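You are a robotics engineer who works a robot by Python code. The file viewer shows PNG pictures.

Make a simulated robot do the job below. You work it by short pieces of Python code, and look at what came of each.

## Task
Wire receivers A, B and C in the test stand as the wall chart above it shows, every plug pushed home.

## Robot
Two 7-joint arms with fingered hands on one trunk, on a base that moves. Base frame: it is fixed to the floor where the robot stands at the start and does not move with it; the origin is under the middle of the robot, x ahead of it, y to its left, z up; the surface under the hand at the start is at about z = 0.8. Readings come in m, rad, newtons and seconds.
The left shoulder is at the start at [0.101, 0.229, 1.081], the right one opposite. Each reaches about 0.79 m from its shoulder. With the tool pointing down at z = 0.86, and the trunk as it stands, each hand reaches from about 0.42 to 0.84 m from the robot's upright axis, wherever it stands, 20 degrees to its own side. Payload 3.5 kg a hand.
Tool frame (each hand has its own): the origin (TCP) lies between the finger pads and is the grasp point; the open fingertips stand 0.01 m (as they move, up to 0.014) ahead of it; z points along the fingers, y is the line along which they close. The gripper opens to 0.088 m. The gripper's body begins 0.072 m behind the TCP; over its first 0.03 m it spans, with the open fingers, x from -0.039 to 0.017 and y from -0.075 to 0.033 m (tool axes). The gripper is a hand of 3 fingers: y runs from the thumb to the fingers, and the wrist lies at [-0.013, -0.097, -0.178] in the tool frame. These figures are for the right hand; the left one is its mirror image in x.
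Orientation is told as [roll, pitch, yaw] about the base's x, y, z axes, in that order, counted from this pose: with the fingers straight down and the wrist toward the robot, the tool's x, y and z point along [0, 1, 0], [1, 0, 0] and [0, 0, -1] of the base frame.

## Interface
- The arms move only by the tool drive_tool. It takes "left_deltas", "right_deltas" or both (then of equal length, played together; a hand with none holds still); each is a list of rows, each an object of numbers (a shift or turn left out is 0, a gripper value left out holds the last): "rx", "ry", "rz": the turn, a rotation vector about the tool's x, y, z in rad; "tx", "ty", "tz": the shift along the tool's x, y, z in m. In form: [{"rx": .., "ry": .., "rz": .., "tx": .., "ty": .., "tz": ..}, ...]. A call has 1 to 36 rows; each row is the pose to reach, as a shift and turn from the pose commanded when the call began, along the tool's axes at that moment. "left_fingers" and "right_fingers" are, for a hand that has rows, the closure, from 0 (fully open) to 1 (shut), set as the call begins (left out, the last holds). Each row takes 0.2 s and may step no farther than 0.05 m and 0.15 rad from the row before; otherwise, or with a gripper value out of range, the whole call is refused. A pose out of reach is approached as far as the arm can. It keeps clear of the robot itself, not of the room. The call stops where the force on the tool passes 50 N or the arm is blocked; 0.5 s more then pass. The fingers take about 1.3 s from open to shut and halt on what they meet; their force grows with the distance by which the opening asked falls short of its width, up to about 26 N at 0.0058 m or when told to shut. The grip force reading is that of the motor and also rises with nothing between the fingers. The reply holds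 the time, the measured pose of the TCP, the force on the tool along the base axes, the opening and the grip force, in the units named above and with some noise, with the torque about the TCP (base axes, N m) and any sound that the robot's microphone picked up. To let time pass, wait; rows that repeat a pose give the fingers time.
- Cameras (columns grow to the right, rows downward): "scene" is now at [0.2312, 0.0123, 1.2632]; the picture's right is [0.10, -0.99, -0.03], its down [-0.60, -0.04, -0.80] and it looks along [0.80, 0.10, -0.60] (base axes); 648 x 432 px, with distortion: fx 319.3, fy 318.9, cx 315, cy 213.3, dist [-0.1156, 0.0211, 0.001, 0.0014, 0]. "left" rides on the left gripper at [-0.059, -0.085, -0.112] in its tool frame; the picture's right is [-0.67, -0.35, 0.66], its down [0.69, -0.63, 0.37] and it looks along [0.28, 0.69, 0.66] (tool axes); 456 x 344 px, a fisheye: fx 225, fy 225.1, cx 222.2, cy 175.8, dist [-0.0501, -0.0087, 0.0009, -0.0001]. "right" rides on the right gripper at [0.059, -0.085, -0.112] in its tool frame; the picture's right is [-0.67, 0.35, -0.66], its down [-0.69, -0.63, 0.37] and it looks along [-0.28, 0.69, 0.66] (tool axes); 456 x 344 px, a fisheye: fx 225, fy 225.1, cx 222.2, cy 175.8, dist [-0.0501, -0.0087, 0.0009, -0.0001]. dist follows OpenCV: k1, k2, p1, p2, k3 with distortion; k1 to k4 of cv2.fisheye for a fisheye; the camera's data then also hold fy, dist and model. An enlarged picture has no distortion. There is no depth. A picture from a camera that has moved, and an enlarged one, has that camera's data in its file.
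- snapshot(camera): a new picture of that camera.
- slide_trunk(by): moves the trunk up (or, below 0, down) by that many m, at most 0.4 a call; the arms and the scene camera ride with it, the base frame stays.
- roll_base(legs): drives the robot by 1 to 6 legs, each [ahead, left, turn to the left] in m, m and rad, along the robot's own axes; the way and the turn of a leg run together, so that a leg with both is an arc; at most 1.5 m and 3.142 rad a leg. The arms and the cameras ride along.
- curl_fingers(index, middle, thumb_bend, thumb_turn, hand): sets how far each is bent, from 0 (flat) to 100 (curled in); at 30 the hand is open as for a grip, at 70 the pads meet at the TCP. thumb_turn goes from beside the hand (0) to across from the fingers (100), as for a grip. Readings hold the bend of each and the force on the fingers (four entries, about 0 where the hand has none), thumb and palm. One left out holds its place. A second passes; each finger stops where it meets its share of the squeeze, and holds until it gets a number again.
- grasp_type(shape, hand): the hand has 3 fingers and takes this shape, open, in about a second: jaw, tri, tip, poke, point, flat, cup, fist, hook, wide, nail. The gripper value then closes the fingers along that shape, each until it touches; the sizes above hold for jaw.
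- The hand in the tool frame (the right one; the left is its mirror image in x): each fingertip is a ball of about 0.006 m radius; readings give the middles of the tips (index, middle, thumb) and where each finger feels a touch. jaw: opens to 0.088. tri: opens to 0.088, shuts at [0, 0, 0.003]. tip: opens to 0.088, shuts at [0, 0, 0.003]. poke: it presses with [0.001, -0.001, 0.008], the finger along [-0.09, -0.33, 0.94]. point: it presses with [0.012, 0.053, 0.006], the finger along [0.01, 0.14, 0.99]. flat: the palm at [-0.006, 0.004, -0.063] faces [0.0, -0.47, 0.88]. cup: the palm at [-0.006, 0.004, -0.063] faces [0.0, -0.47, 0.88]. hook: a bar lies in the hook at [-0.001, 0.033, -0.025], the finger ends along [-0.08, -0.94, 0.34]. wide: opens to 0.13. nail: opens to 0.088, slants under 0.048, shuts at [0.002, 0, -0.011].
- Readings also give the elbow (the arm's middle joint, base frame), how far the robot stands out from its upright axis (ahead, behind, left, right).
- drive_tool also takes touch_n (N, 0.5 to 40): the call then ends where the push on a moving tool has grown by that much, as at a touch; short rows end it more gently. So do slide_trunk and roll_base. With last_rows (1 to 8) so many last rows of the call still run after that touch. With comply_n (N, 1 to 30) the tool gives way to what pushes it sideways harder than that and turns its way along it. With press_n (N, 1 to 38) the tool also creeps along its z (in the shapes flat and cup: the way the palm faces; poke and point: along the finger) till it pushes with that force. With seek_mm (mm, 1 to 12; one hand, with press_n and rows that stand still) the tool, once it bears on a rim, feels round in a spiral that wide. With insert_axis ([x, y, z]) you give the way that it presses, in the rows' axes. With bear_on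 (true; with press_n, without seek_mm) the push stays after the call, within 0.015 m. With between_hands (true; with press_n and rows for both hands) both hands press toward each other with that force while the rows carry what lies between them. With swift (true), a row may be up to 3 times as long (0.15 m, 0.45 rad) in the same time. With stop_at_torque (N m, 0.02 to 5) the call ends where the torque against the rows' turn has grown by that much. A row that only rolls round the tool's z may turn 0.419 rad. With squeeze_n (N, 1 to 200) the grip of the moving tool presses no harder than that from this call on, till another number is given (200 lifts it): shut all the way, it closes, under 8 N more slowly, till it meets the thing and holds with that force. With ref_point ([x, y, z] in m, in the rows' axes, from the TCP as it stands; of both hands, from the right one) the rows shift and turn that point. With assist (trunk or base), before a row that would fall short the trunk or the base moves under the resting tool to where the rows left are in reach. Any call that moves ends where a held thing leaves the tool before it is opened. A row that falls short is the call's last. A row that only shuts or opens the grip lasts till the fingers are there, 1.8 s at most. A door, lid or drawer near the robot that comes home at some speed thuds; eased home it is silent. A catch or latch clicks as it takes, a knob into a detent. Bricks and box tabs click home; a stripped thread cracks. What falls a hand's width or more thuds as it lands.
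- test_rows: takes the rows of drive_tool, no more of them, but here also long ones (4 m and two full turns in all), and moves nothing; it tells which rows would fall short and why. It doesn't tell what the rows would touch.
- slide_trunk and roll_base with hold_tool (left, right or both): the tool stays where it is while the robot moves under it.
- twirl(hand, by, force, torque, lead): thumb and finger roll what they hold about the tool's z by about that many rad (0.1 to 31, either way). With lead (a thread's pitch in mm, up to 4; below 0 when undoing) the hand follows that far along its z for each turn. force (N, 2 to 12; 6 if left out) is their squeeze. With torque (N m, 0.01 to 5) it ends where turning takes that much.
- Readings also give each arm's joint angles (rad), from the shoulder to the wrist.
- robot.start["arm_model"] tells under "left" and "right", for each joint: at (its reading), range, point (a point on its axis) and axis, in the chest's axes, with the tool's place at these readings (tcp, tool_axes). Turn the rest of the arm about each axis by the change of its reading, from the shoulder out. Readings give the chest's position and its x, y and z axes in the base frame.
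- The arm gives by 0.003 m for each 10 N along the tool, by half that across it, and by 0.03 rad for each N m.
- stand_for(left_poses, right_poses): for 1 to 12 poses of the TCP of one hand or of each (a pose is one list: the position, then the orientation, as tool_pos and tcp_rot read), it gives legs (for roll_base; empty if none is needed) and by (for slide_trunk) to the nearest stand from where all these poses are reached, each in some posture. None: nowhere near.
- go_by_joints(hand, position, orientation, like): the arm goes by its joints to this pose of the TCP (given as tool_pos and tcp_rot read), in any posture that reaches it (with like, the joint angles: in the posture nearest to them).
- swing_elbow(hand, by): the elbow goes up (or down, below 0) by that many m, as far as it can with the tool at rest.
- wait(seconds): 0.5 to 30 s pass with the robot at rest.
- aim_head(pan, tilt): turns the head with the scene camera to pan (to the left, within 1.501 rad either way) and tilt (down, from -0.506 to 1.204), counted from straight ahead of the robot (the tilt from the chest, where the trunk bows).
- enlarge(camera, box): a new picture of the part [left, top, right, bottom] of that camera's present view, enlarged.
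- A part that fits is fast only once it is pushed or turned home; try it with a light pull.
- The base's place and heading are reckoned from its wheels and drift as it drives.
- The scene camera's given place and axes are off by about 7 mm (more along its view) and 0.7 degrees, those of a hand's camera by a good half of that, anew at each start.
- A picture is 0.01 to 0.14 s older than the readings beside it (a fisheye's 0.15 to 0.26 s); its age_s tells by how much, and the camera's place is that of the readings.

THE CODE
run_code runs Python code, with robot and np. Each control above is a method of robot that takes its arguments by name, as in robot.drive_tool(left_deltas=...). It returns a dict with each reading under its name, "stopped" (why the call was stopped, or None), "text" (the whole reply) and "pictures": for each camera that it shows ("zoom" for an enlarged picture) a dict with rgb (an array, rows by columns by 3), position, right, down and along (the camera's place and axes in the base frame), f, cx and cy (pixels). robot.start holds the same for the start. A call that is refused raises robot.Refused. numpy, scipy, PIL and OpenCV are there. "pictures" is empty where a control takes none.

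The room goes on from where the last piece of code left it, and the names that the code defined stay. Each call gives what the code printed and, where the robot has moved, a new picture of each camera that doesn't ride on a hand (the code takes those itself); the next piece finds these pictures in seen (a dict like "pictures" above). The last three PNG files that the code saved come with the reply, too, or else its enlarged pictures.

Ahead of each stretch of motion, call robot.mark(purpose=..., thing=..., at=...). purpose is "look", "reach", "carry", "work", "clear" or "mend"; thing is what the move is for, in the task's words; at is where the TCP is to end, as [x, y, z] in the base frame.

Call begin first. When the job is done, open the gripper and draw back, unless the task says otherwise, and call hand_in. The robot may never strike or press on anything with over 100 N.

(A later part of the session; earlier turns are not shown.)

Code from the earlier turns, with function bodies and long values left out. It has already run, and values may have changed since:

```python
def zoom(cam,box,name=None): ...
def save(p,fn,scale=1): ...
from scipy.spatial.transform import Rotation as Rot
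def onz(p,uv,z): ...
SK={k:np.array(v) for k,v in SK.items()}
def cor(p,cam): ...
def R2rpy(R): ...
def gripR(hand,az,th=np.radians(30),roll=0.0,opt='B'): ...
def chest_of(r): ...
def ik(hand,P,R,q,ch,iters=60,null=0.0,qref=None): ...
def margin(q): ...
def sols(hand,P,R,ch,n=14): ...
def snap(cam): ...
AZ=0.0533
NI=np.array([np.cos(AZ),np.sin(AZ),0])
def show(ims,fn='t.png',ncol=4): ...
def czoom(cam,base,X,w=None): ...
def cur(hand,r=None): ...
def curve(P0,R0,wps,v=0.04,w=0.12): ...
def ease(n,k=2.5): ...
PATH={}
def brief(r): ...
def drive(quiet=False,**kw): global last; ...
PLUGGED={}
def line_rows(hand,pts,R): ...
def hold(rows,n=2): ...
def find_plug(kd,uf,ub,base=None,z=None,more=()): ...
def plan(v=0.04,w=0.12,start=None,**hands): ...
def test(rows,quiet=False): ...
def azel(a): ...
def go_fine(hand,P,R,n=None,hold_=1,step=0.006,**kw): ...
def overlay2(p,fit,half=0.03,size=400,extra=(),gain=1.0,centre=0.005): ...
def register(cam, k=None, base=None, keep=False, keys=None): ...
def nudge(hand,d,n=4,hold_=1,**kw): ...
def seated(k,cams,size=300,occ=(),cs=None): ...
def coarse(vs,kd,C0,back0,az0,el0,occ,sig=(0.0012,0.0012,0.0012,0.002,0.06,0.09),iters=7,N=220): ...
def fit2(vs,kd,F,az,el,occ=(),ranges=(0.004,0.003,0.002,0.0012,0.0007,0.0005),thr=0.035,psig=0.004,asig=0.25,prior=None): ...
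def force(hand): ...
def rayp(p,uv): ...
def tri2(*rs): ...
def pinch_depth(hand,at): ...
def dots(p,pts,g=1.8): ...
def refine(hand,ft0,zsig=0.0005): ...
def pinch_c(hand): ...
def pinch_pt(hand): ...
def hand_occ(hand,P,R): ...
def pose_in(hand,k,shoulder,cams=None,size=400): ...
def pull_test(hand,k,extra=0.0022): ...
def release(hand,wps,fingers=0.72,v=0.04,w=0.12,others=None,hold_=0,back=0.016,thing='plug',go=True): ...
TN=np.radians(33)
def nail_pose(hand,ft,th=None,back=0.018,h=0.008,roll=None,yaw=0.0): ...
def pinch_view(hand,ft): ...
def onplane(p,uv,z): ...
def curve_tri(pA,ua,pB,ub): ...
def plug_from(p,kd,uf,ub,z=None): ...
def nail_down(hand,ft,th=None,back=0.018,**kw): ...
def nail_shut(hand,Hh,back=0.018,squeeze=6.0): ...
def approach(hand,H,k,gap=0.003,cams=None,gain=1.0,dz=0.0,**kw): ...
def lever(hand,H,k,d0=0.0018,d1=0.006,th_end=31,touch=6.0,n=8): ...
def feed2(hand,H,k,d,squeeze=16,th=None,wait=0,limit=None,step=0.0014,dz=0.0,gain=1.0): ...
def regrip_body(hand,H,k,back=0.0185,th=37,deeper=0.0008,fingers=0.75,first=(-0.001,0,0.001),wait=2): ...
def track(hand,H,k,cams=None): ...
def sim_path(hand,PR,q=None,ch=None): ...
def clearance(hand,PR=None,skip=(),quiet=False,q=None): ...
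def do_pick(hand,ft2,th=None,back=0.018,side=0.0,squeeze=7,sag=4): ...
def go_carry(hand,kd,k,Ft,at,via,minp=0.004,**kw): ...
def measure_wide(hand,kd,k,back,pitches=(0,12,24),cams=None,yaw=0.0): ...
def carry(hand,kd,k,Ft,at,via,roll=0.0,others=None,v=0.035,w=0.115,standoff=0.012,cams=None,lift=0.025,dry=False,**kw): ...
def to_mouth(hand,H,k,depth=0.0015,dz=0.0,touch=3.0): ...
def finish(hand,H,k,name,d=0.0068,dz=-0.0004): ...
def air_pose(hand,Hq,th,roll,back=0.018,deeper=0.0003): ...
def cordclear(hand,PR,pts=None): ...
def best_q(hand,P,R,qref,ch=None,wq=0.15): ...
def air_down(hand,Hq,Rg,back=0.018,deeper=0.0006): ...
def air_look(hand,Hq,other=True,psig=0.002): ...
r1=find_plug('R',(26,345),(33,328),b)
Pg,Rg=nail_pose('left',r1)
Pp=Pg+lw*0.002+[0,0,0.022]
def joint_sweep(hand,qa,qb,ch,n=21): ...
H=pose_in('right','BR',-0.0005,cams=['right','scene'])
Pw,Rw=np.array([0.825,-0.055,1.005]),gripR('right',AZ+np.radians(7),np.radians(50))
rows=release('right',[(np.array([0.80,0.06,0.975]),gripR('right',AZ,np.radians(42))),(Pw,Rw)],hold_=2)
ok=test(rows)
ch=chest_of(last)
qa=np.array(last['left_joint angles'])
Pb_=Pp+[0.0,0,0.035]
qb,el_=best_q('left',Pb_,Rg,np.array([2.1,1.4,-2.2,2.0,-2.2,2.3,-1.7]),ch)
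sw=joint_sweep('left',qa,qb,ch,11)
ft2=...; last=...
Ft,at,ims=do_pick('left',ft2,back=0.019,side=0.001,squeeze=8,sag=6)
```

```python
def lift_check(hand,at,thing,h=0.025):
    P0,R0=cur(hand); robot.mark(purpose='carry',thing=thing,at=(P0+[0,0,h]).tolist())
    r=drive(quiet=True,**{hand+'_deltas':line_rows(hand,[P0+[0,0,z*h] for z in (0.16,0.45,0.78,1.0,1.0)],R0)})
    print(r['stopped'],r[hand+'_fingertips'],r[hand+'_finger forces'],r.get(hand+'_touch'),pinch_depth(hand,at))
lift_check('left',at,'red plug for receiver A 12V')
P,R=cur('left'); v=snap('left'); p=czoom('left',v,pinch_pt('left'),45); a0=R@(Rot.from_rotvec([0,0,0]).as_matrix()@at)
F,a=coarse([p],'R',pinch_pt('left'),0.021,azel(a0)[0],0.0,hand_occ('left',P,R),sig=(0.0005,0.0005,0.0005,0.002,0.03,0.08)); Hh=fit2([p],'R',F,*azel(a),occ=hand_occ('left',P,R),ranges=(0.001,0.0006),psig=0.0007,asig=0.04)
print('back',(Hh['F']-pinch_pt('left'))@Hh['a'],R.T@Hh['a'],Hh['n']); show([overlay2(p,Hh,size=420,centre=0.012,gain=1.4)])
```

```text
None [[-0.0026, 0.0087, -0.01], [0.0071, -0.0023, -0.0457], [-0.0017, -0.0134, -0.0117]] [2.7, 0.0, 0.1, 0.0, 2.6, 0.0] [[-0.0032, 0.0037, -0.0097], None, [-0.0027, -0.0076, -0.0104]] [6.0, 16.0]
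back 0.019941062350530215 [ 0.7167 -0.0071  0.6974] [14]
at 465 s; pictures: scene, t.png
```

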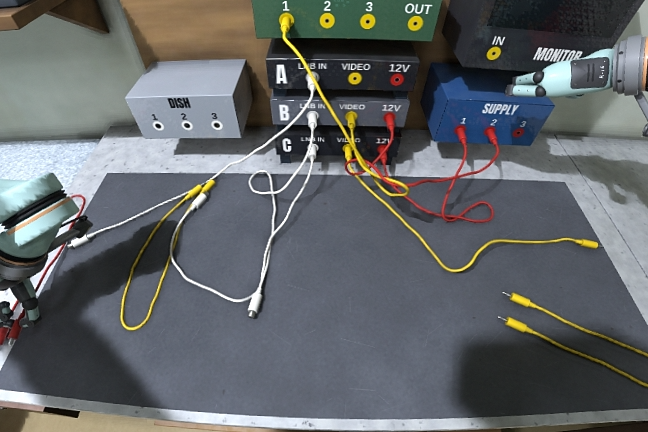

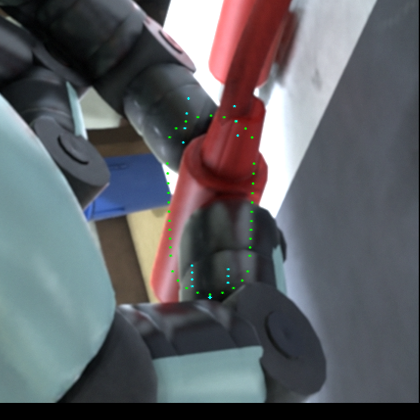

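```python
CORDS=np.array([[0.80,0.288,1.072],[0.78,0.28,1.055],[0.765,0.265,1.02],[0.755,0.23,0.96],[0.75,0.19,0.91],[0.79,0.255,0.98],[0.77,0.265,0.96],[0.76,0.28,0.93]])
via=[(np.array([0.485,0.60,0.92]),gripR('left',np.radians(-150),TN)),(np.array([0.545,0.44,1.0]),gripR('left',np.radians(-92),TN)),(np.array([0.65,0.22,1.015]),gripR('left',np.radians(-35),np.radians(30))),(np.array([0.75,0.128,0.99]),gripR('left',np.radians(-5),np.radians(28)))]
carry('left','R','AR',Ft,at,via,lift=0,w=0.125,v=0.04,dry=True); print(cordclear('left',PATH['left']))
H=go_carry('left','R','AR',Ft,at,via,lift=0,w=0.125,v=0.04,left_fingers=1.0,squeeze_n=10)
```

```text
{'left_deltas': 29} every row is in reach
(0.065, 26, 5, 1)
{'left_deltas': 29} every row is in reach
left clear {'table': (0.042, 0, 8), 'plug': (0.062, 26, (5, 'S1')), 'panel': (0.035, 26, 8)} ik err 0.0 q end [ 2.29  0.44 -1.94  1.04 -0.81  0.68  1.98]
t=471.1 stopped=stopped in row 29 (left hand): the held thing left the tool; the commanded pose is now the measured one
 L P[0.8215, 0.1173, 0.9815] rot[0.462, -0.003, -1.516] F[-0.1, -0.1, 0.0] w=0.0000 g=9.5 q[2.26, 0.46, -1.84, 1.07, -0.98, 0.71, 2.08] el[0.54, 0.42, 1.19]
 R P[0.8244, -0.0569, 1.003] rot[-0.875, -0.003, 1.745] F[0.7, -0.4, -0.5] w=0.0237 g=0.1 q[1.15, 1.35, -0.5, 1.57, -1.47, 1.12, 1.21] el[0.46, -0.28, 1.04]
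 left_mean force: [0.28, 0.34, -0.24] | right_mean force: [-0.62, 0.72, -0.18] | left joints allow a turn about the tool's z of: [0.524, -0.524] | stopped in row 29 (left hand): the held thing left the tool; the commanded pose is now the measured one
[[-0.004, 0.0025, -0.0114], [0.0064, -0.0017, -0.049], [-0.0021, -0.007, -0.0116]] [0.1, 0.0, 0.1, 0.0, 0.0, 0.0]
at 471 s; pictures: scene
```

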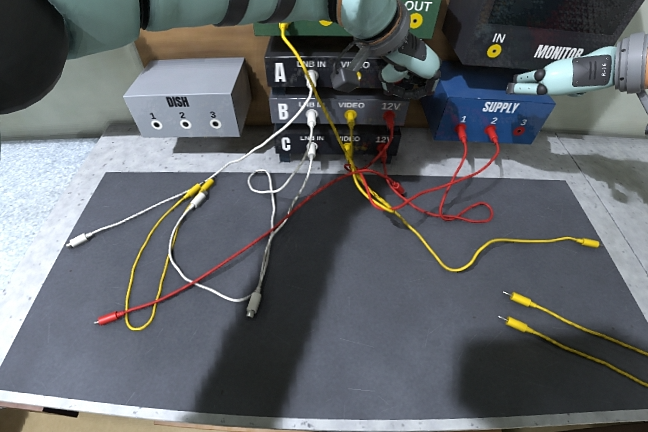

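```python
b=snap('scene'); p1=zoom('scene',[330,140,450,220]); X0=onz(cor(b,'scene'),(397,188),0.82); print(X0)
cs={c:register(c,'CR') for c in ('scene','right','left')}
vs={'scene':cs['scene'](X0,70),'right':cs['right'](X0,70),'left':cs['left'](X0,80)}
show([dots(v_,[X0],1.3) for v_ in vs.values()]); save(p1,'a.png',1.5)
```

```text
[0.7848 0.0981 0.82  ]
at 471 s; pictures: t.png, a.png
```

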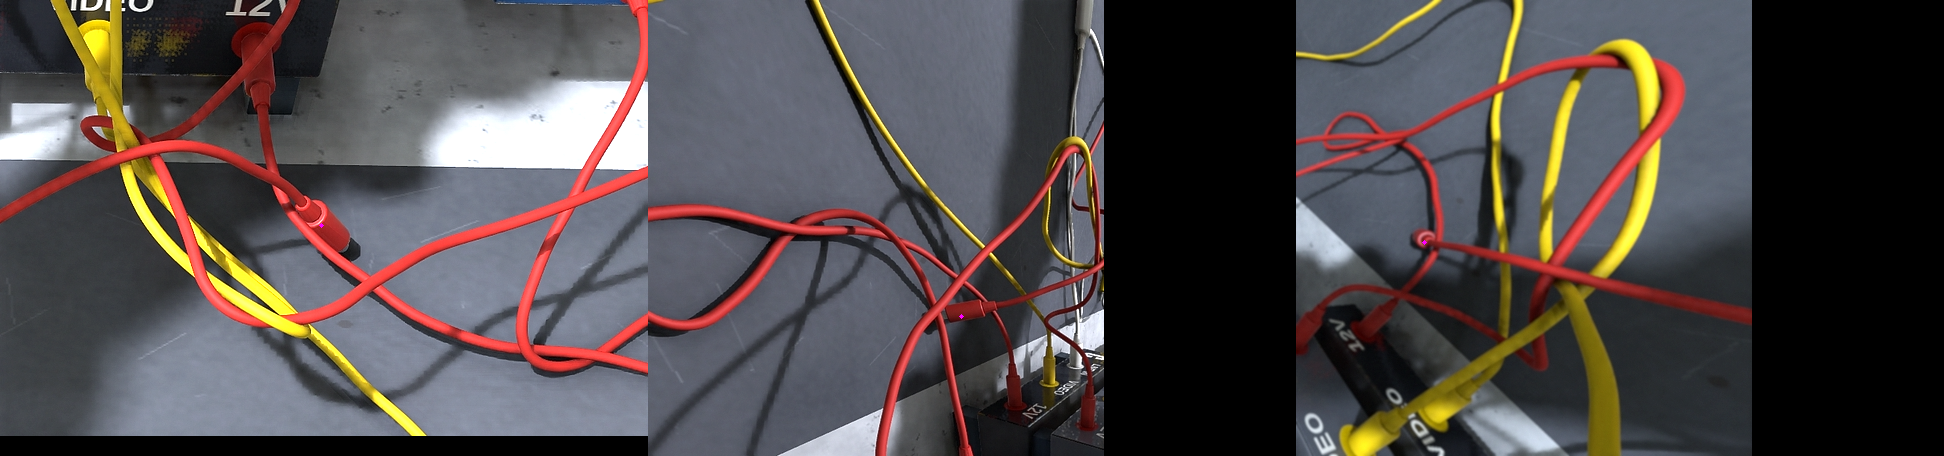

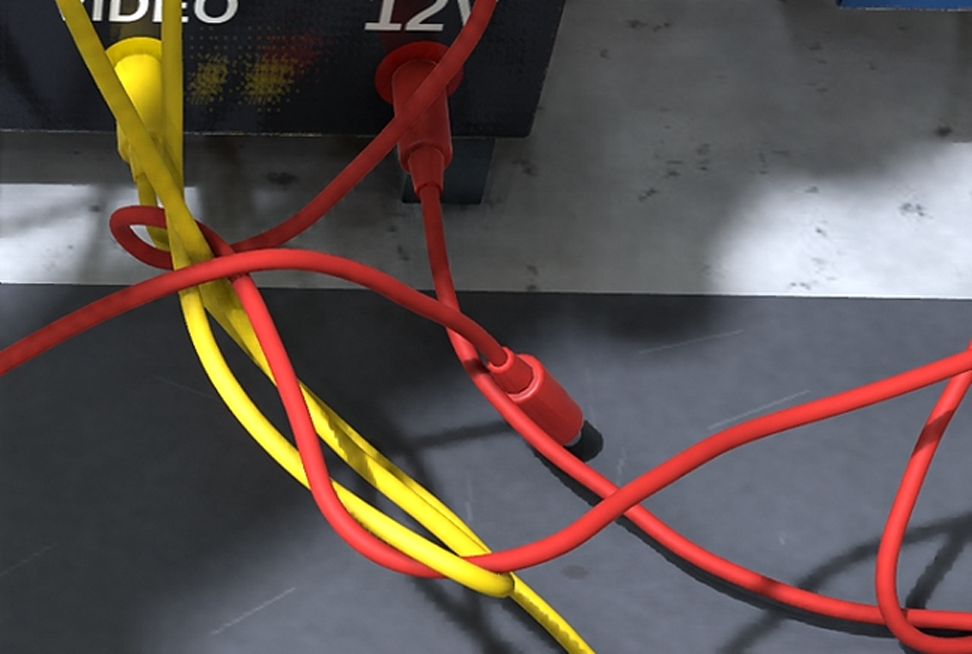

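```python
B,e=tri2(rayp(vs['scene'],(314,212)),rayp(vs['right'],(984-648,308)),rayp(vs['left'],(1424-1296,239))); Fq,e2=tri2(rayp(vs['scene'],(338,240)),rayp(vs['right'],(948-648,314))); print(B,e,Fq,e2)
a=(Fq-B)/np.linalg.norm(Fq-B); v3=[cs[c](B+a*0.012) for c in ('scene','right')]
F,a=coarse(v3,'R',B,0.0254,*azel(a),[],sig=(0.001,0.001,0.001,0.0005,0.2,0.12))
HR=fit2(v3,'R',F,*azel(a),ranges=(0.0015,0.001,0.0006)); print(HR['F'],np.degrees([HR['az'],HR['el']]),HR['n'],HR['inl'])
R_=lambda pts:[(x-648,y) for x,y in pts]; L_=lambda pts:[(x-1296,y) for x,y in pts]
p2=curve_tri(vs['scene'],[(640,175),(560,207),(480,232),(420,255),(370,287),(320,312),(260,324),(210,298),(190,240),(160,170)],vs['left'],L_([(1300,168),(1350,152),(1400,138),(1470,104),(1540,73),(1600,62),(1660,62),(1680,90),(1640,150),(1580,230),(1545,285)]))
own=curve_tri(vs['scene'],[(295,190),(240,158),(180,146),(120,157),(60,185)],vs['left'],L_([(1430,243),(1500,256),(1560,270),(1640,292),(1750,317)]))
cr=curve_tri(vs['scene'],[(265,130),(275,185),(320,243),(400,305)],vs['right'],R_([(1012,372),(1005,335),(985,298),(940,262),(880,235),(820,228)]))
print(np.round(p2,3),np.round(own,3),np.round(cr,3),sep='\n'); show([overlay2(v_,HR,size=400,centre=0.012) for v_ in v3])
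```

```text
[0.7772 0.1043 0.836 ] [0.0008418214212120273, 0.00030392686323047646, 0.0009418480759215585] [0.7834 0.0906 0.814 ] [0.0005177695266171229, 0.0005177695266173125]
[0.7842 0.0917 0.8132] [-62.1425 -54.0292] [48, 75] 0.8617886178861789
[[ 0.781 -0.009  0.86   0.   ]
 [ 0.756  0.026  0.867  0.   ]
 [ 0.734  0.06   0.875  0.   ]
 [ 0.715  0.084  0.883  0.   ]
 [ 0.696  0.103  0.887  0.   ]
 [ 0.683  0.12   0.889  0.   ]
 [ 0.676  0.139  0.889  0.   ]
 [ 0.685  0.155  0.889  0.   ]
 [ 0.7    0.162  0.899  0.   ]
 [ 0.731  0.171  0.899  0.   ]]
[[0.773 0.115 0.85  0.   ]
 [0.757 0.141 0.881 0.   ]
 [0.743 0.164 0.898 0.   ]
 [0.734 0.184 0.901 0.   ]
 [0.726 0.203 0.894 0.   ]]
[[0.811 0.123 0.845 0.   ]
 [0.788 0.119 0.838 0.   ]
 [0.765 0.102 0.83  0.   ]
 [0.747 0.072 0.819 0.   ]]
at 471 s; pictures: t.png
```

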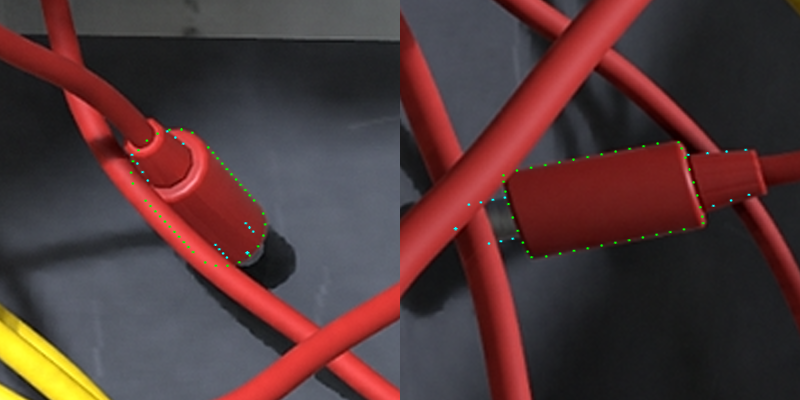

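```python
def dens(pts,n=4):
    pts=np.array(pts)[:,:3]; s=np.linspace(0,len(pts)-1,(len(pts)-1)*n+1); return np.array([np.interp(s,range(len(pts)),pts[:,i]) for i in range(3)]).T
brc=[[0.82,0.123,0.919],[0.795,0.122,0.905],[0.78,0.135,0.875],[0.775,0.165,0.855],[0.77,0.195,0.865]]
p1c=[[0.828,-0.007,0.898],[0.80,-0.008,0.885],[0.775,-0.008,0.85],[0.75,0.0,0.815]]
p2c=np.vstack([[[0.83,-0.062,0.90],[0.805,-0.055,0.885]],p2[:,:3]])
s1c=[[0.80,0.288,1.072],[0.78,0.28,1.055],[0.765,0.255,1.0],[0.755,0.21,0.94],[0.735,0.175,0.89]]
SOFT={'p2':dens(p2c),'own':dens(own[1:]),'br':dens(brc),'p1':dens(p1c),'s1':dens(s1c),'cr':dens(cr[:2])}
def hand_pts(hand):
    m=np.array([1 if hand=='right' else -1,1,1.]); C=[((0.002,0.017,-0.0105),(0.003,0.034,-0.018),0.0068),((0.003,0.034,-0.018),(0.006,0.042,-0.04),0.008),((0.006,0.042,-0.04),(0.0105,0.026,-0.069),0.009),
      ((-0.009,0.014,-0.028),(-0.011,0.039,-0.036),0.008),((-0.011,0.039,-0.036),(-0.008,0.029,-0.068),0.009),((0.002,-0.018,-0.0115),(0.003,-0.038,-0.016),0.0075),((0.003,-0.038,-0.016),(0.004,-0.036,-0.05),0.0095),
      ((0.004,-0.032,-0.05),(0.0,-0.025,-0.08),0.015),((0,0.015,-0.075),(-0.005,-0.04,-0.11),0.022),((-0.01,-0.06,-0.13),(-0.01,-0.06,-0.13),0.04),((-0.013,-0.097,-0.178),(-0.013,-0.097,-0.178),0.052),((0.02,-0.075,-0.13),(0.062,-0.092,-0.118),0.012),((0.062,-0.092,-0.118),(0.062,-0.092,-0.118),0.02)]
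    P=np.vstack([np.linspace(m*a,m*b,4) for a,b,r in C]); r=np.repeat([c[2] for c in C],4); return P,r
def pose_clear(hand,P,R,soft,skip=()):
    HP,r=hand_pts(hand); X=P+HP@R.T; out={'panel':(-(X-SK['BV'])@NI-r).min(),'mat':(X[:,2]-r-0.8).min()}
    out['plug']=min((np.linalg.norm(SK[k]-NI*np.clip((SK[k]-X)@NI,0,0.036)[:,None]-X,axis=1)-r-0.006).min() for k in PLUGGED if k not in skip)
    for n_,S in soft.items(): out[n_]=(np.linalg.norm(X[:,None]-S[None],axis=2)-r[:,None]-0.002).min()
    return out
res=[]
for hand in ('left','right'):
    for th in (25,35,45):
        for roll in range(-90,91,15):
            Pg,Rg=air_pose(hand,HR,th,roll,back=0.017,deeper=0); c=pose_clear(hand,Pg,Rg,SOFT)
            hard=min(c['panel'],c['plug'],c['mat']); sft=min(c[n_] for n_ in SOFT)
            if hard>0.002: res.append((sft,hand,th,roll,hard,{k:round(v*1e3) for k,v in c.items()},np.round(Rg[:,2],2),np.round(Rg[:,1],2)))
res.sort(key=lambda t:-t[0])
for x in res[:14]: print(x[1:4],x[5],x[6],x[7])
```

```text
('right', 35, 15) {'panel': 30, 'mat': 17, 'plug': 4, 'p2': 4, 'own': 47, 'br': 22, 'p1': 53, 's1': 84, 'cr': 6} [ 0.05  0.37 -0.93] [0.95 0.27 0.15]
('right', 25, 15) {'panel': 29, 'mat': 16, 'plug': 6, 'p2': 2, 'own': 55, 'br': 32, 'p1': 37, 's1': 91, 'cr': 7} [-0.01  0.52 -0.86] [0.95 0.27 0.15]
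('right', 45, 30) {'panel': 38, 'mat': 11, 'plug': 11, 'p2': 0, 'own': 37, 'br': 19, 'p1': 71, 's1': 72, 'cr': 11} [ 0.28  0.24 -0.93] [0.95 0.05 0.29]
('left', 45, 45) {'panel': 20, 'mat': 11, 'plug': 16, 'p2': -4, 'own': 34, 'br': 27, 'p1': 49, 's1': 65, 'cr': 14} [ 0.45  0.22 -0.87] [-0.89  0.18 -0.42]
('right', 35, 30) {'panel': 37, 'mat': 11, 'plug': 12, 'p2': -6, 'own': 47, 'br': 29, 'p1': 59, 's1': 80, 'cr': 12} [ 0.25  0.4  -0.88] [0.95 0.05 0.29]
('left', 45, 60) {'panel': 40, 'mat': 7, 'plug': 25, 'p2': -7, 'own': 33, 'br': 31, 'p1': 53, 's1': 61, 'cr': 17} [ 0.6   0.17 -0.78] [-0.77  0.39 -0.51]
('right', 25, 30) {'panel': 36, 'mat': 11, 'plug': 13, 'p2': -9, 'own': 54, 'br': 38, 'p1': 47, 's1': 87, 'cr': 12} [ 0.22  0.55 -0.8 ] [0.95 0.05 0.29]
('left', 35, 45) {'panel': 20, 'mat': 11, 'plug': 17, 'p2': -10, 'own': 44, 'br': 33, 'p1': 31, 's1': 76, 'cr': 14} [ 0.45  0.39 -0.8 ] [-0.89  0.18 -0.42]
('left', 25, 45) {'panel': 19, 'mat': 10, 'plug': 14, 'p2': -11, 'own': 54, 'br': 40, 'p1': 13, 's1': 86, 'cr': 14} [ 0.44  0.54 -0.72] [-0.89  0.18 -0.42]
('left', 45, 75) {'panel': 51, 'mat': 4, 'plug': 33, 'p2': -12, 'own': 31, 'br': 37, 'p1': 65, 's1': 55, 'cr': 19} [ 0.73  0.08 -0.68] [-0.59  0.57 -0.57]
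('right', 45, 45) {'panel': 43, 'mat': 6, 'plug': 18, 'p2': -12, 'own': 36, 'br': 27, 'p1': 71, 's1': 64, 'cr': 15} [ 0.45  0.22 -0.87] [ 0.89 -0.18  0.42]
('left', 35, 75) {'panel': 52, 'mat': 3, 'plug': 34, 'p2': -14, 'own': 42, 'br': 43, 'p1': 54, 's1': 66, 'cr': 19} [ 0.78  0.22 -0.59] [-0.59  0.57 -0.57]
('right', 35, 45) {'panel': 43, 'mat': 6, 'plug': 20, 'p2': -14, 'own': 46, 'br': 35, 'p1': 60, 's1': 76, 'cr': 15} [ 0.45  0.39 -0.8 ] [ 0.89 -0.18  0.42]
('right', 25, 45) {'panel': 43, 'mat': 6, 'plug': 21, 'p2': -15, 'own': 53, 'br': 43, 'p1': 50, 's1': 83, 'cr': 14} [ 0.44  0.54 -0.72] [ 0.89 -0.18  0.42]
at 471 s; pictures: none, as the robot has not moved
```

```python
r2=find_plug('R',(100,321),(118,315),b); ch=chest_of(last)
for hand in ('left','right'):
    for th in (25,33,42):
        Pg,Rg=nail_pose(hand,r2,th=np.radians(th)); S=sols(hand,Pg,Rg,ch,24); S.sort(key=lambda s:-margin(s[0]))
        print(hand,th,[(np.round(q,2).tolist(),round(float(J[3][2]),2)) for q,J in S[:2]])
print(robot.stand_for(right_poses=[list(nail_pose('right',r2)[0])+list(R2rpy(nail_pose('right',r2)[1]))])['text'][:300])
p1=zoom('scene',[60,160,330,350]); save(p1,'a.png',1.5)
```

```text
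R F [0.5087 0.5303 0.8062] az 118.3 [57] 0.98
left 25 []
left 33 [([0.24, -0.23, -0.08, 2.5, -0.25, -2.2, 0.52], 0.75), ([0.25, -0.18, -0.1, 2.5, 1.31, 2.28, 2.08], 0.75)]
left 42 [([0.27, 0.0, -0.23, 2.43, -0.06, -2.54, 0.85], 0.74), ([0.2, -0.4, -0.08, 2.42, -0.64, -1.89, 0.26], 0.77)]
right 25 []
right 33 []
right 42 []
legs: [[0.15, 0.15, 0.0]]
by: 0.0
at 471 s; pictures: scene, a.png
```

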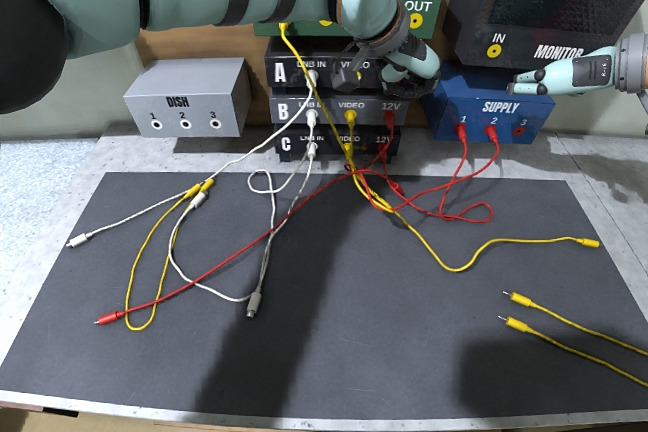

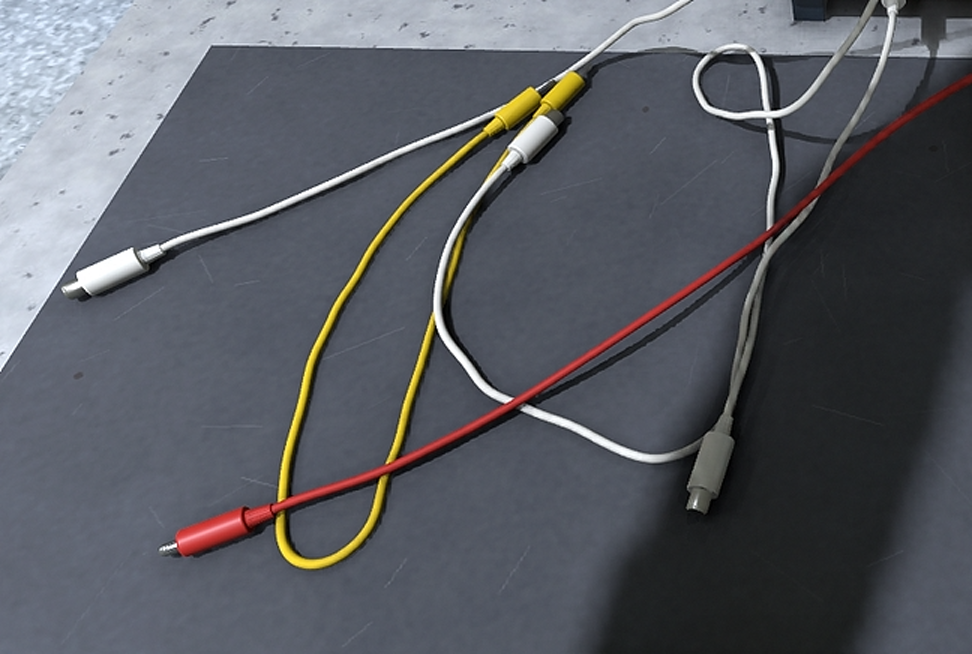

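```python
SOFT['cr']=dens(cr[:,:3])
for th,roll,back in ((40,10,0.015),(40,15,0.015),(42,20,0.015),(42,25,0.015),(45,20,0.016)):
    Pg,Rg=air_pose('right',HR,th,roll,back=back,deeper=0); print(th,roll,{k:round(v*1e3) for k,v in pose_clear('right',Pg,Rg,SOFT).items()})
Pg,Rg=air_pose('right',HR,42,18,back=0.0155,deeper=0); Pp=Pg-Rg[:,2]*0.024
ch=chest_of(last); qg,eg=best_q('right',Pg,Rg,np.array([1.1,1.0,-0.8,1.6,1.0,-1.7,1.1]),ch); print(qg,eg)
Pt=np.array([0.715,-0.02,0.985]); Rt=gripR('right',np.radians(-80),np.radians(0))
qt,et=best_q('right',Pt,Rt,qg,ch); print(qt,et)
Pa,Ra=np.array([0.70,-0.14,1.03]),gripR('right',np.radians(0),np.radians(45)); qa,e,_=ik('right',Pa,Ra,np.array(last['right_joint angles']),ch,60,null=0.002); print(qa,e)
print(np.round(joint_sweep('right',qa,qt,ch,11),3))
qn=np.array(last['right_joint angles']); print(np.round(joint_sweep('right',qn,qt,ch,11),3))
```

```text
40 10 {'panel': 28, 'mat': 16, 'plug': 0, 'p2': 9, 'own': 43, 'br': 16, 'p1': 55, 's1': 84, 'cr': -5}
40 15 {'panel': 30, 'mat': 15, 'plug': 4, 'p2': 5, 'own': 43, 'br': 19, 'p1': 60, 's1': 82, 'cr': -4}
42 20 {'panel': 32, 'mat': 13, 'plug': 6, 'p2': 4, 'own': 41, 'br': 19, 'p1': 65, 's1': 80, 'cr': -4}
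42 25 {'panel': 35, 'mat': 11, 'plug': 9, 'p2': 1, 'own': 41, 'br': 21, 'p1': 66, 's1': 79, 'cr': -2}
45 20 {'panel': 33, 'mat': 14, 'plug': 5, 'p2': 5, 'own': 38, 'br': 15, 'p1': 70, 's1': 77, 'cr': -4}
[ 1.0444  0.9206 -0.7523  1.8522  1.0271 -1.1926  1.2938] [ 0.5032 -0.21    0.9287]
[ 1.3481  1.3839 -0.6372  2.0622  1.8207 -1.7522  1.4033] [ 0.4704 -0.276   1.0722]
[ 0.8481  2.1307 -0.588   1.9383 -0.572   0.7558  1.0191] 0.00016117289986434564
[[ 0.     0.7   -0.14   1.03   1.033 -0.173 -0.302 -0.11 ]
 [ 0.1    0.732 -0.114  1.064  1.045 -0.139 -0.309 -0.089]
 [ 0.2    0.758 -0.102  1.095  1.049 -0.111 -0.315 -0.08 ]
 [ 0.3    0.78  -0.101  1.114  1.057 -0.086 -0.318 -0.083]
 [ 0.4    0.797 -0.104  1.119  1.066 -0.066 -0.318 -0.09 ]
 [ 0.5    0.808 -0.104  1.109  1.055 -0.051 -0.317 -0.085]
 [ 0.6    0.81  -0.098  1.086  1.043 -0.043 -0.313 -0.062]
 [ 0.7    0.801 -0.084  1.057  1.033 -0.045 -0.307 -0.04 ]
 [ 0.8    0.781 -0.063  1.027  1.021 -0.058 -0.299 -0.017]
 [ 0.9    0.751 -0.04   1.002  1.003 -0.076 -0.288  0.005]
 [ 1.     0.715 -0.02   0.985  0.993 -0.102 -0.276  0.025]]
[[ 0.     0.822 -0.058  1.007  0.98  -0.044 -0.283 -0.033]
 [ 0.1    0.823 -0.012  1.063  0.983 -0.041 -0.282  0.009]
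 [ 0.2    0.823  0.013  1.118  0.986 -0.04  -0.281  0.029]
 [ 0.3    0.827  0.018  1.162  0.989 -0.039 -0.281  0.029]
 [ 0.4    0.836  0.01   1.186  0.993 -0.034 -0.28   0.016]
 [ 0.5    0.846 -0.003  1.185  0.996 -0.019 -0.279 -0.001]
 [ 0.6    0.851 -0.013  1.16   0.999 -0.007 -0.279 -0.005]
 [ 0.7    0.843 -0.018  1.117  1.002 -0.007 -0.278  0.006]
 [ 0.8    0.817 -0.017  1.067  1.006 -0.025 -0.277  0.015]
 [ 0.9    0.772 -0.016  1.02   1.009 -0.059 -0.277  0.022]
 [ 1.     0.715 -0.02   0.985  0.993 -0.102 -0.276  0.025]]
at 471 s; pictures: none, as the robot has not moved
```

```python
Pa,Ra=np.array([0.675,-0.13,1.03]),gripR('right',np.radians(-5),np.radians(45))
Pt=np.array([0.715,-0.005,0.975]); Rt=gripR('right',np.radians(-80),np.radians(-3))
rows=plan(v=0.045,w=0.12,right=[(Pa,Ra)])
if test(rows):
    robot.mark(purpose='mend',thing='fallen red plug, for SUPPLY 3',at=Pp.tolist())
    r=drive(**rows,right_fingers=0.76)
    ch=chest_of(last); qt,et=best_q('right',Pt,Rt,qg,ch); sw=joint_sweep('right',np.array(last['right_joint angles']),qt,ch,21); print(qt,sw[:,5].max(),sw[:,4].min(),sw[:,7].max())
    if sw[:,5].max()<-0.04 and sw[:,4].min()>0.94:
        last=robot.go_by_joints(hand='right',position=Pt.tolist(),orientation=R2rpy(Rt).tolist(),like=qt.tolist()); brief(last)
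```

```text
{'right_deltas': 6} every row is in reach
t=473.8 stopped=None
 L P[0.8216, 0.1178, 0.9811] rot[0.462, -0.003, -1.516] F[0.2, 0.1, 0.2] w=0.0000 g=9.8 q[2.26, 0.46, -1.84, 1.06, -0.98, 0.71, 2.07] el[0.54, 0.42, 1.19]
 R P[0.6765, -0.1319, 1.0308] rot[-0.781, -0.003, 1.484] F[-0.3, 0.8, -0.3] w=0.0222 g=0.0 q[0.87, 2.28, -0.66, 2.09, -0.41, 0.6, 1.05] el[0.27, -0.28, 1.22]
 right joints allow a turn about the tool's z of: [1.222, -3.84]
[ 1.2959  1.3337 -0.603   2.0631  1.7877 -1.736   1.4282] -0.05620501663885349 0.9829663377423142 0.03391446027550816
t=476.6 stopped=None
 L P[0.8207, 0.1172, 0.9815] rot[0.462, -0.003, -1.516] F[-0.4, -0.2, 0.7] w=0.0000 g=10.5 q[2.27, 0.47, -1.84, 1.07, -0.98, 0.71, 2.08] el[0.54, 0.42, 1.18]
 R P[0.715, -0.0045, 0.9755] rot[0.058, -0.001, 0.174] F[0.1, 0.6, -0.2] w=0.0222 g=0.0 q[1.34, 1.39, -0.64, 2.08, 1.81, -1.69, 1.43] el[0.47, -0.27, 1.07]
at 477 s; pictures: scene
```

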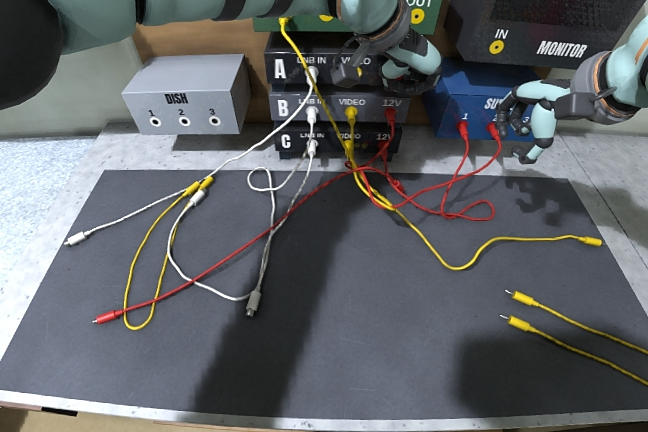

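```python
def path_clear(hand,soft,skip=()):
    out={}
    for P,R in zip(*PATH[hand]):
        for k,v in pose_clear(hand,P,R,soft,skip).items(): out[k]=min(out.get(k,9),v)
    return {k:round(v*1e3) for k,v in out.items()}
def arms_gap(PR,hand):
    oh='left' if hand=='right' else 'right'; Po,Ro=cur(oh); A,ra=hand_pts(oh); A=Po+A@Ro.T; B,rb=hand_pts(hand)
    return min((np.linalg.norm((P+B@R.T)[:,None]-A[None],axis=2)-rb[:,None]-ra[None]).min() for P,R in zip(*PR))
Pp=Pg-Rg[:,2]*0.022
rows=hold(plan(v=0.022,w=0.08,right=[(Pp+[-0.014,0.0,0.075],Rg),(Pp+[-0.002,0.004,0.03],Rg),(Pp,Rg)]),2); ok=test(rows); c=path_clear('right',SOFT); g=arms_gap(PATH['right'],'right'); print(c,g)
if ok and c['plug']>2 and c['p2']>-2 and g>0.015:
    r=drive(**rows); print(r['right_fingertips'])
    vr=czoom('right',snap('right'),HR['F']-HR['a']*0.012,45); vsn=register('scene','CR')(HR['F']-HR['a']*0.012); vl=register('left','CR')(HR['F']-HR['a']*0.012)
    show([overlay2(v_,HR,size=400,centre=0.012) for v_ in (vr,vsn,vl)])
```

```text
{'right_deltas': 14} every row is in reach
{'panel': 34, 'mat': 35, 'plug': 8, 'p2': 1, 'own': 38, 'br': 9, 'p1': 67, 's1': 75, 'cr': 8} 0.00655845781326256
at 477 s; pictures: scene
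```

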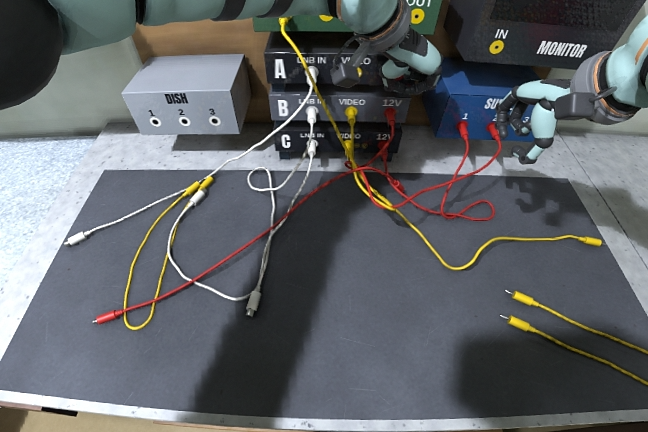

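```python
Pl,Rl=cur('left'); Pl2=np.array([0.81,0.13,1.055])
rows=hold(plan(v=0.022,w=0.08,right=[(Pp+[-0.014,0.0,0.075],Rg),(Pp+[-0.002,0.004,0.03],Rg),(Pp,Rg)],left=[(Pl2,Rl)]),2); ok=test(rows); c=path_clear('right',SOFT); cl=path_clear('left',{'s1':SOFT['s1']})
A,ra=hand_pts('left'); B,rb=hand_pts('right')
g=min((np.linalg.norm((P+B@R.T)[:,None]-(P_+A@R_.T)[None],axis=2)-rb[:,None]-ra[None]).min() for P,R,P_,R_ in zip(*PATH['right'],*PATH['left'])); print(c,cl,g)
if ok and c['plug']>2 and c['p2']>-2 and g>0.015:
    r=drive(**rows,left_fingers=0.74); print(r['right_fingertips'])
    vr=czoom('right',snap('right'),HR['F']-HR['a']*0.012,45); vsn=register('scene','CR')(HR['F']-HR['a']*0.012); vl=register('left','CR')(HR['F']-HR['a']*0.012)
    show([overlay2(v_,HR,size=400,centre=0.012) for v_ in (vr,vsn,vl)])
```

```text
{'right_deltas': 14, 'left_deltas': 14} every row is in reach
{'panel': 34, 'mat': 35, 'plug': 8, 'p2': 1, 'own': 38, 'br': 9, 'p1': 67, 's1': 75, 'cr': 8} {'panel': 34, 'mat': 185, 'plug': 60, 's1': 64} 0.021301468963323626
t=480.2 stopped=None
 L P[0.8106, 0.1284, 1.054] rot[0.465, -0.002, -1.516] F[-0.1, 0.8, 0.1] w=0.0227 g=0.1 q[2.37, 0.52, -1.81, 1.06, -0.96, 0.86, 2.02] el[0.53, 0.42, 1.22]
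 R P[0.7772, 0.0921, 0.838] rot[0.233, -0.181, 0.229] F[0.1, 0.4, -0.5] w=0.0222 g=0.1 q[1.04, 0.96, -0.69, 1.91, 1.1, -1.26, 1.29] el[0.5, -0.22, 0.94]
 left_mean force: [-0.12, 0.1, -0.08] | right_mean force: [-0.12, -0.04, 0.22] | left joints allow a turn about the tool's z of: [0.524, -0.524] | right joints allow a turn about the tool's z of: [1.222, -3.142]
[[0.0023, 0.0165, -0.0099], [-0.0087, -0.0031, -0.0402], [0.0022, -0.0161, -0.0123]]
at 480 s; pictures: scene, t.png
```

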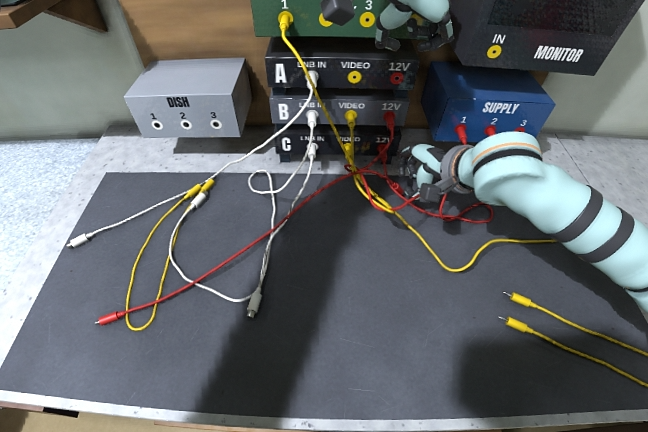

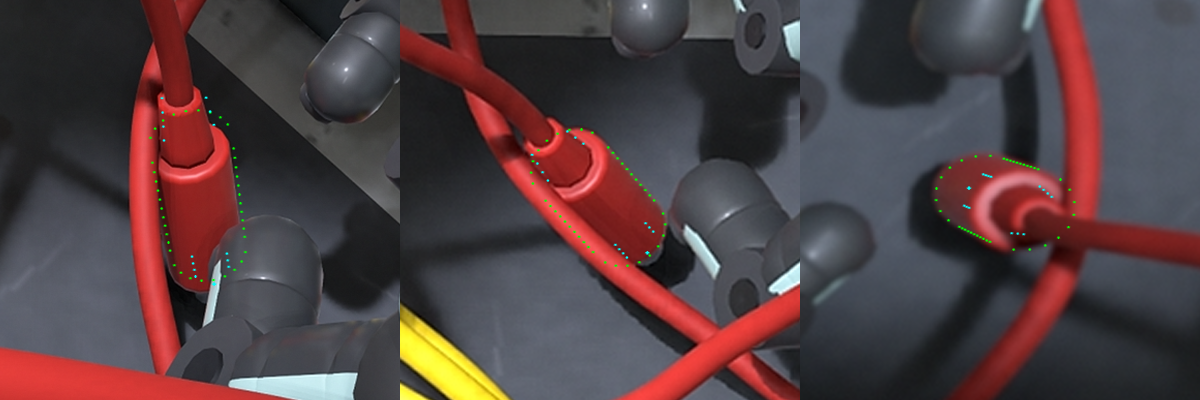

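```python
HW=fit2([vsn,vl],'R',HR['F'],HR['az'],HR['el'],ranges=(0.001,0.0007,0.0005)); print((HW['F']-HR['F'])*1e3,np.degrees([HW['az'],HW['el']]),HW['n'],HW['inl'])
H2=fit2([vr],'R',HW['F'],HW['az'],HW['el'],ranges=(0.003,0.002,0.001,0.0006),psig=0.001,asig=0.005); print((H2['F']-HW['F'])*1e3,H2['n'],H2['inl'])
P0,R0=cur('right'); c=pinch_c('right'); Pg_=H2['F']-H2['a']*0.0155-R0@c
fn,_=curve(P0,R0,[(Pg_-R0[:,2]*0.011,R0),(Pg_,R0)]); Ps,Rs=fn(ease(6,1.6)[0])
r=drive(quiet=True,right_deltas=line_rows('right',list(Ps)+[Ps[-1]]*2,R0)); print(np.round(R0.T@(cur('right')[0]-Pg_)*1e3,1),r['right_finger forces'],r.get('right_touch'))
H3=air_look('right',H2,other=False,psig=0.001)
X=HR['F']-HR['a']*0.012; vsn=register('scene','CR')(X); vl=register('left','CR')(X); P,R=cur('right'); tp=[P+R@np.array(t) for t in np.array(last['right_fingertips'])[[0,2]]]
show(H3['ims']+[overlay2(v_,H3,size=400,centre=0.012,extra=tp) for v_ in (vsn,vl)])
```

```text
[-1.335   0.3553  1.1985] [-66.2218 -54.3073] [44, 53] 0.7422680412371134
[ 0.7456 -0.876  -2.3184] [38] 0.7894736842105263
[2.  3.1 3.3] [0.1, 0.0, 0.0, 0.0, 0.1, 0.0] None
plug moved [ 0.7 -0.2 -0.9] back 16.1 deep 3.0 lat 2.7 [-66.3 -52. ] [41] 0.98
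at 482 s; pictures: scene, t.png
```

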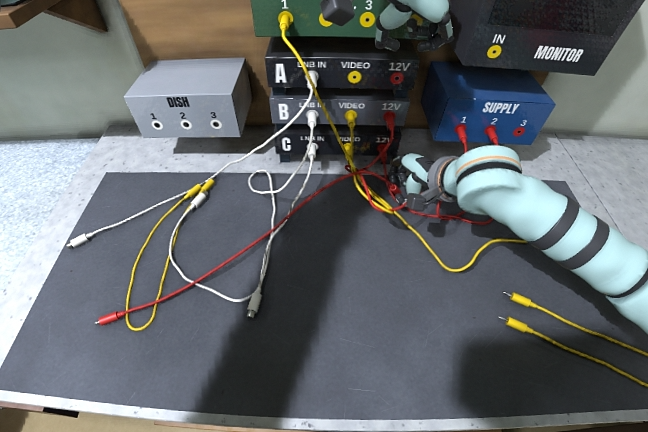

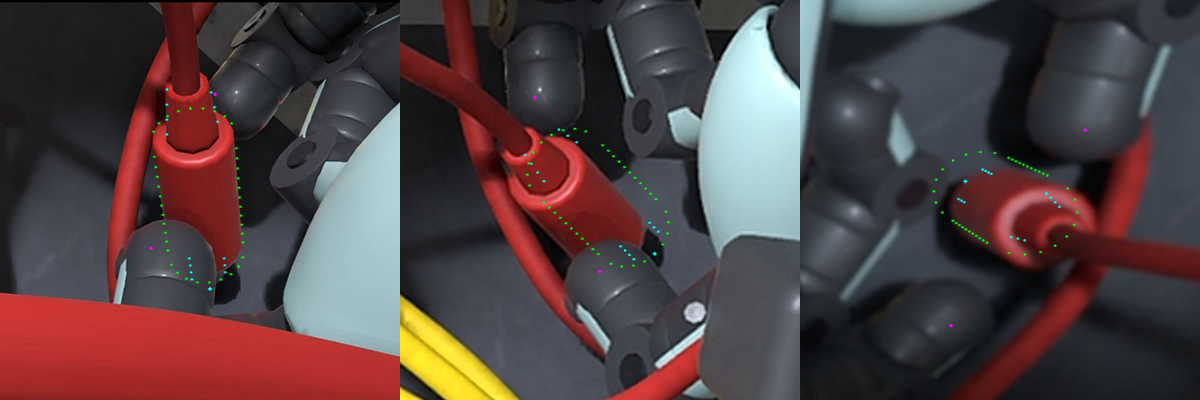

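```python
def unoverlay(p,Hq,uv,size=400,centre=0.012,half=None):
    return uv
F,a=coarse([vsn,vl],'R',HW['F'],0.0,HW['az'],HW['el'],hand_occ('right',P,R)[:2],sig=(0.0015,0.0015,0.001,0.0003,0.12,0.08))
HW2=fit2([vsn,vl],'R',F,*azel(a),occ=hand_occ('right',P,R)[:2],ranges=(0.001,0.0007,0.0005)); print((HW2['F']-HW['F'])*1e3,np.degrees([HW2['az'],HW2['el']]),HW2['n'],HW2['inl'])
d=pinch_pt('right')-HW2['F']; bk=-d@HW2['a']; off=R.T@(d+HW2['a']*bk); at=R.T@HW2['a']; print('by readings: back',bk,'deep',off@np.array([at[2],0,-at[0]]),'lat',off[1],at)
ims=[]
for v_ in (vsn,vl):
    im=dots(v_,tp+[HW2['F']-HW2['a']*bk],1.3); ims.append(im)
show(ims+[overlay2(v_,HW2,size=436,centre=0.012) for v_ in (vsn,vl)],ncol=2)
```

```text
[ 2.5712  2.254  -5.6115] [-60.9622 -54.408 ] [42, 54] 0.7708333333333334
by readings: back 0.016303871469511195 deep -0.0001311513068629502 lat 0.0019758167205691716 [-0.7359  0.0106  0.677 ]
at 482 s; pictures: t.png
```

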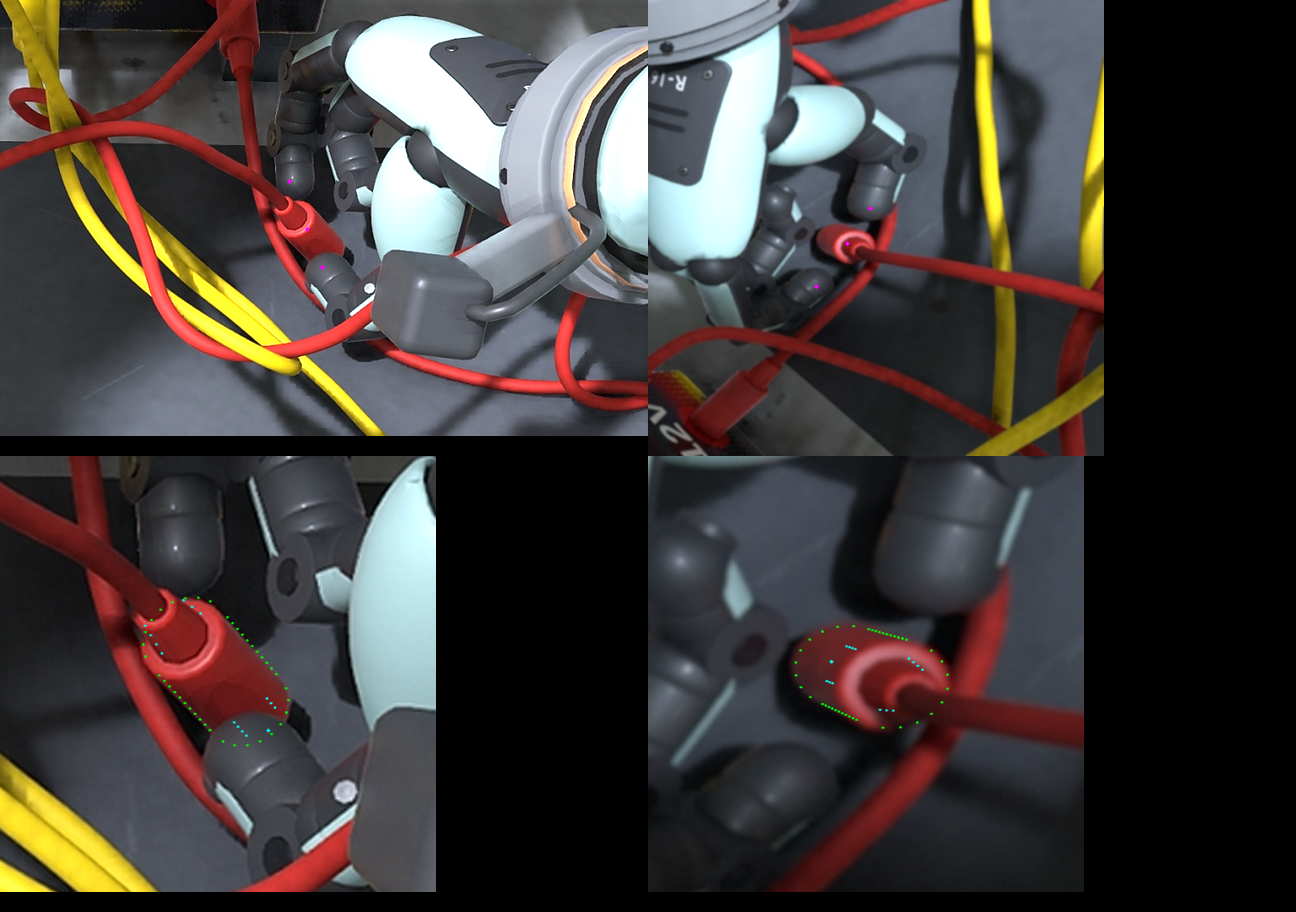

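```python
P1,R1=cur('right'); d=R1@np.array([0,-0.002,0])
r=drive(quiet=True,right_deltas=line_rows('right',[P1+d]*6,R1),right_fingers=1.0,squeeze_n=8)
at=R1.T@HW2['a']; print(np.round(R1.T@(cur('right')[0]-P1)*1e3,1),r['right_finger forces'],r['right_fingertips'],r.get('right_touch'),pinch_depth('right',at),r['right_grip_force'])
H4=air_look('right',HW2,other=False,psig=0.001)
X=HW2['F']-HW2['a']*0.012; vsn=register('scene','CR')(X); vl=register('left','CR')(X); P,R=cur('right'); tp=[P+R@np.array(t) for t in np.array(last['right_fingertips'])[[0,2]]]
show(H4['ims']+[overlay2(v_,HW2,size=400,centre=0.012,extra=tp) for v_ in (vsn,vl)])
```

```text
[ 0.2 -1.7  0.8] [8.3, 0.0, 0.1, 0.0, 8.0, 0.1] [[0.0032, 0.0076, -0.0096], [-0.0077, -0.0038, -0.0458], [0.0024, -0.0123, -0.0101]] [[-0.0001, 0.0029, -0.0072], None, [0.001, -0.0071, -0.0082]] [-6.0, 5.0] 8.2
plug moved [-1.7 -0.2 -0.7] back 15.9 deep 0.5 lat 0.1 [-59.3 -50.4] [36] 0.89
at 484 s; pictures: scene, t.png
```

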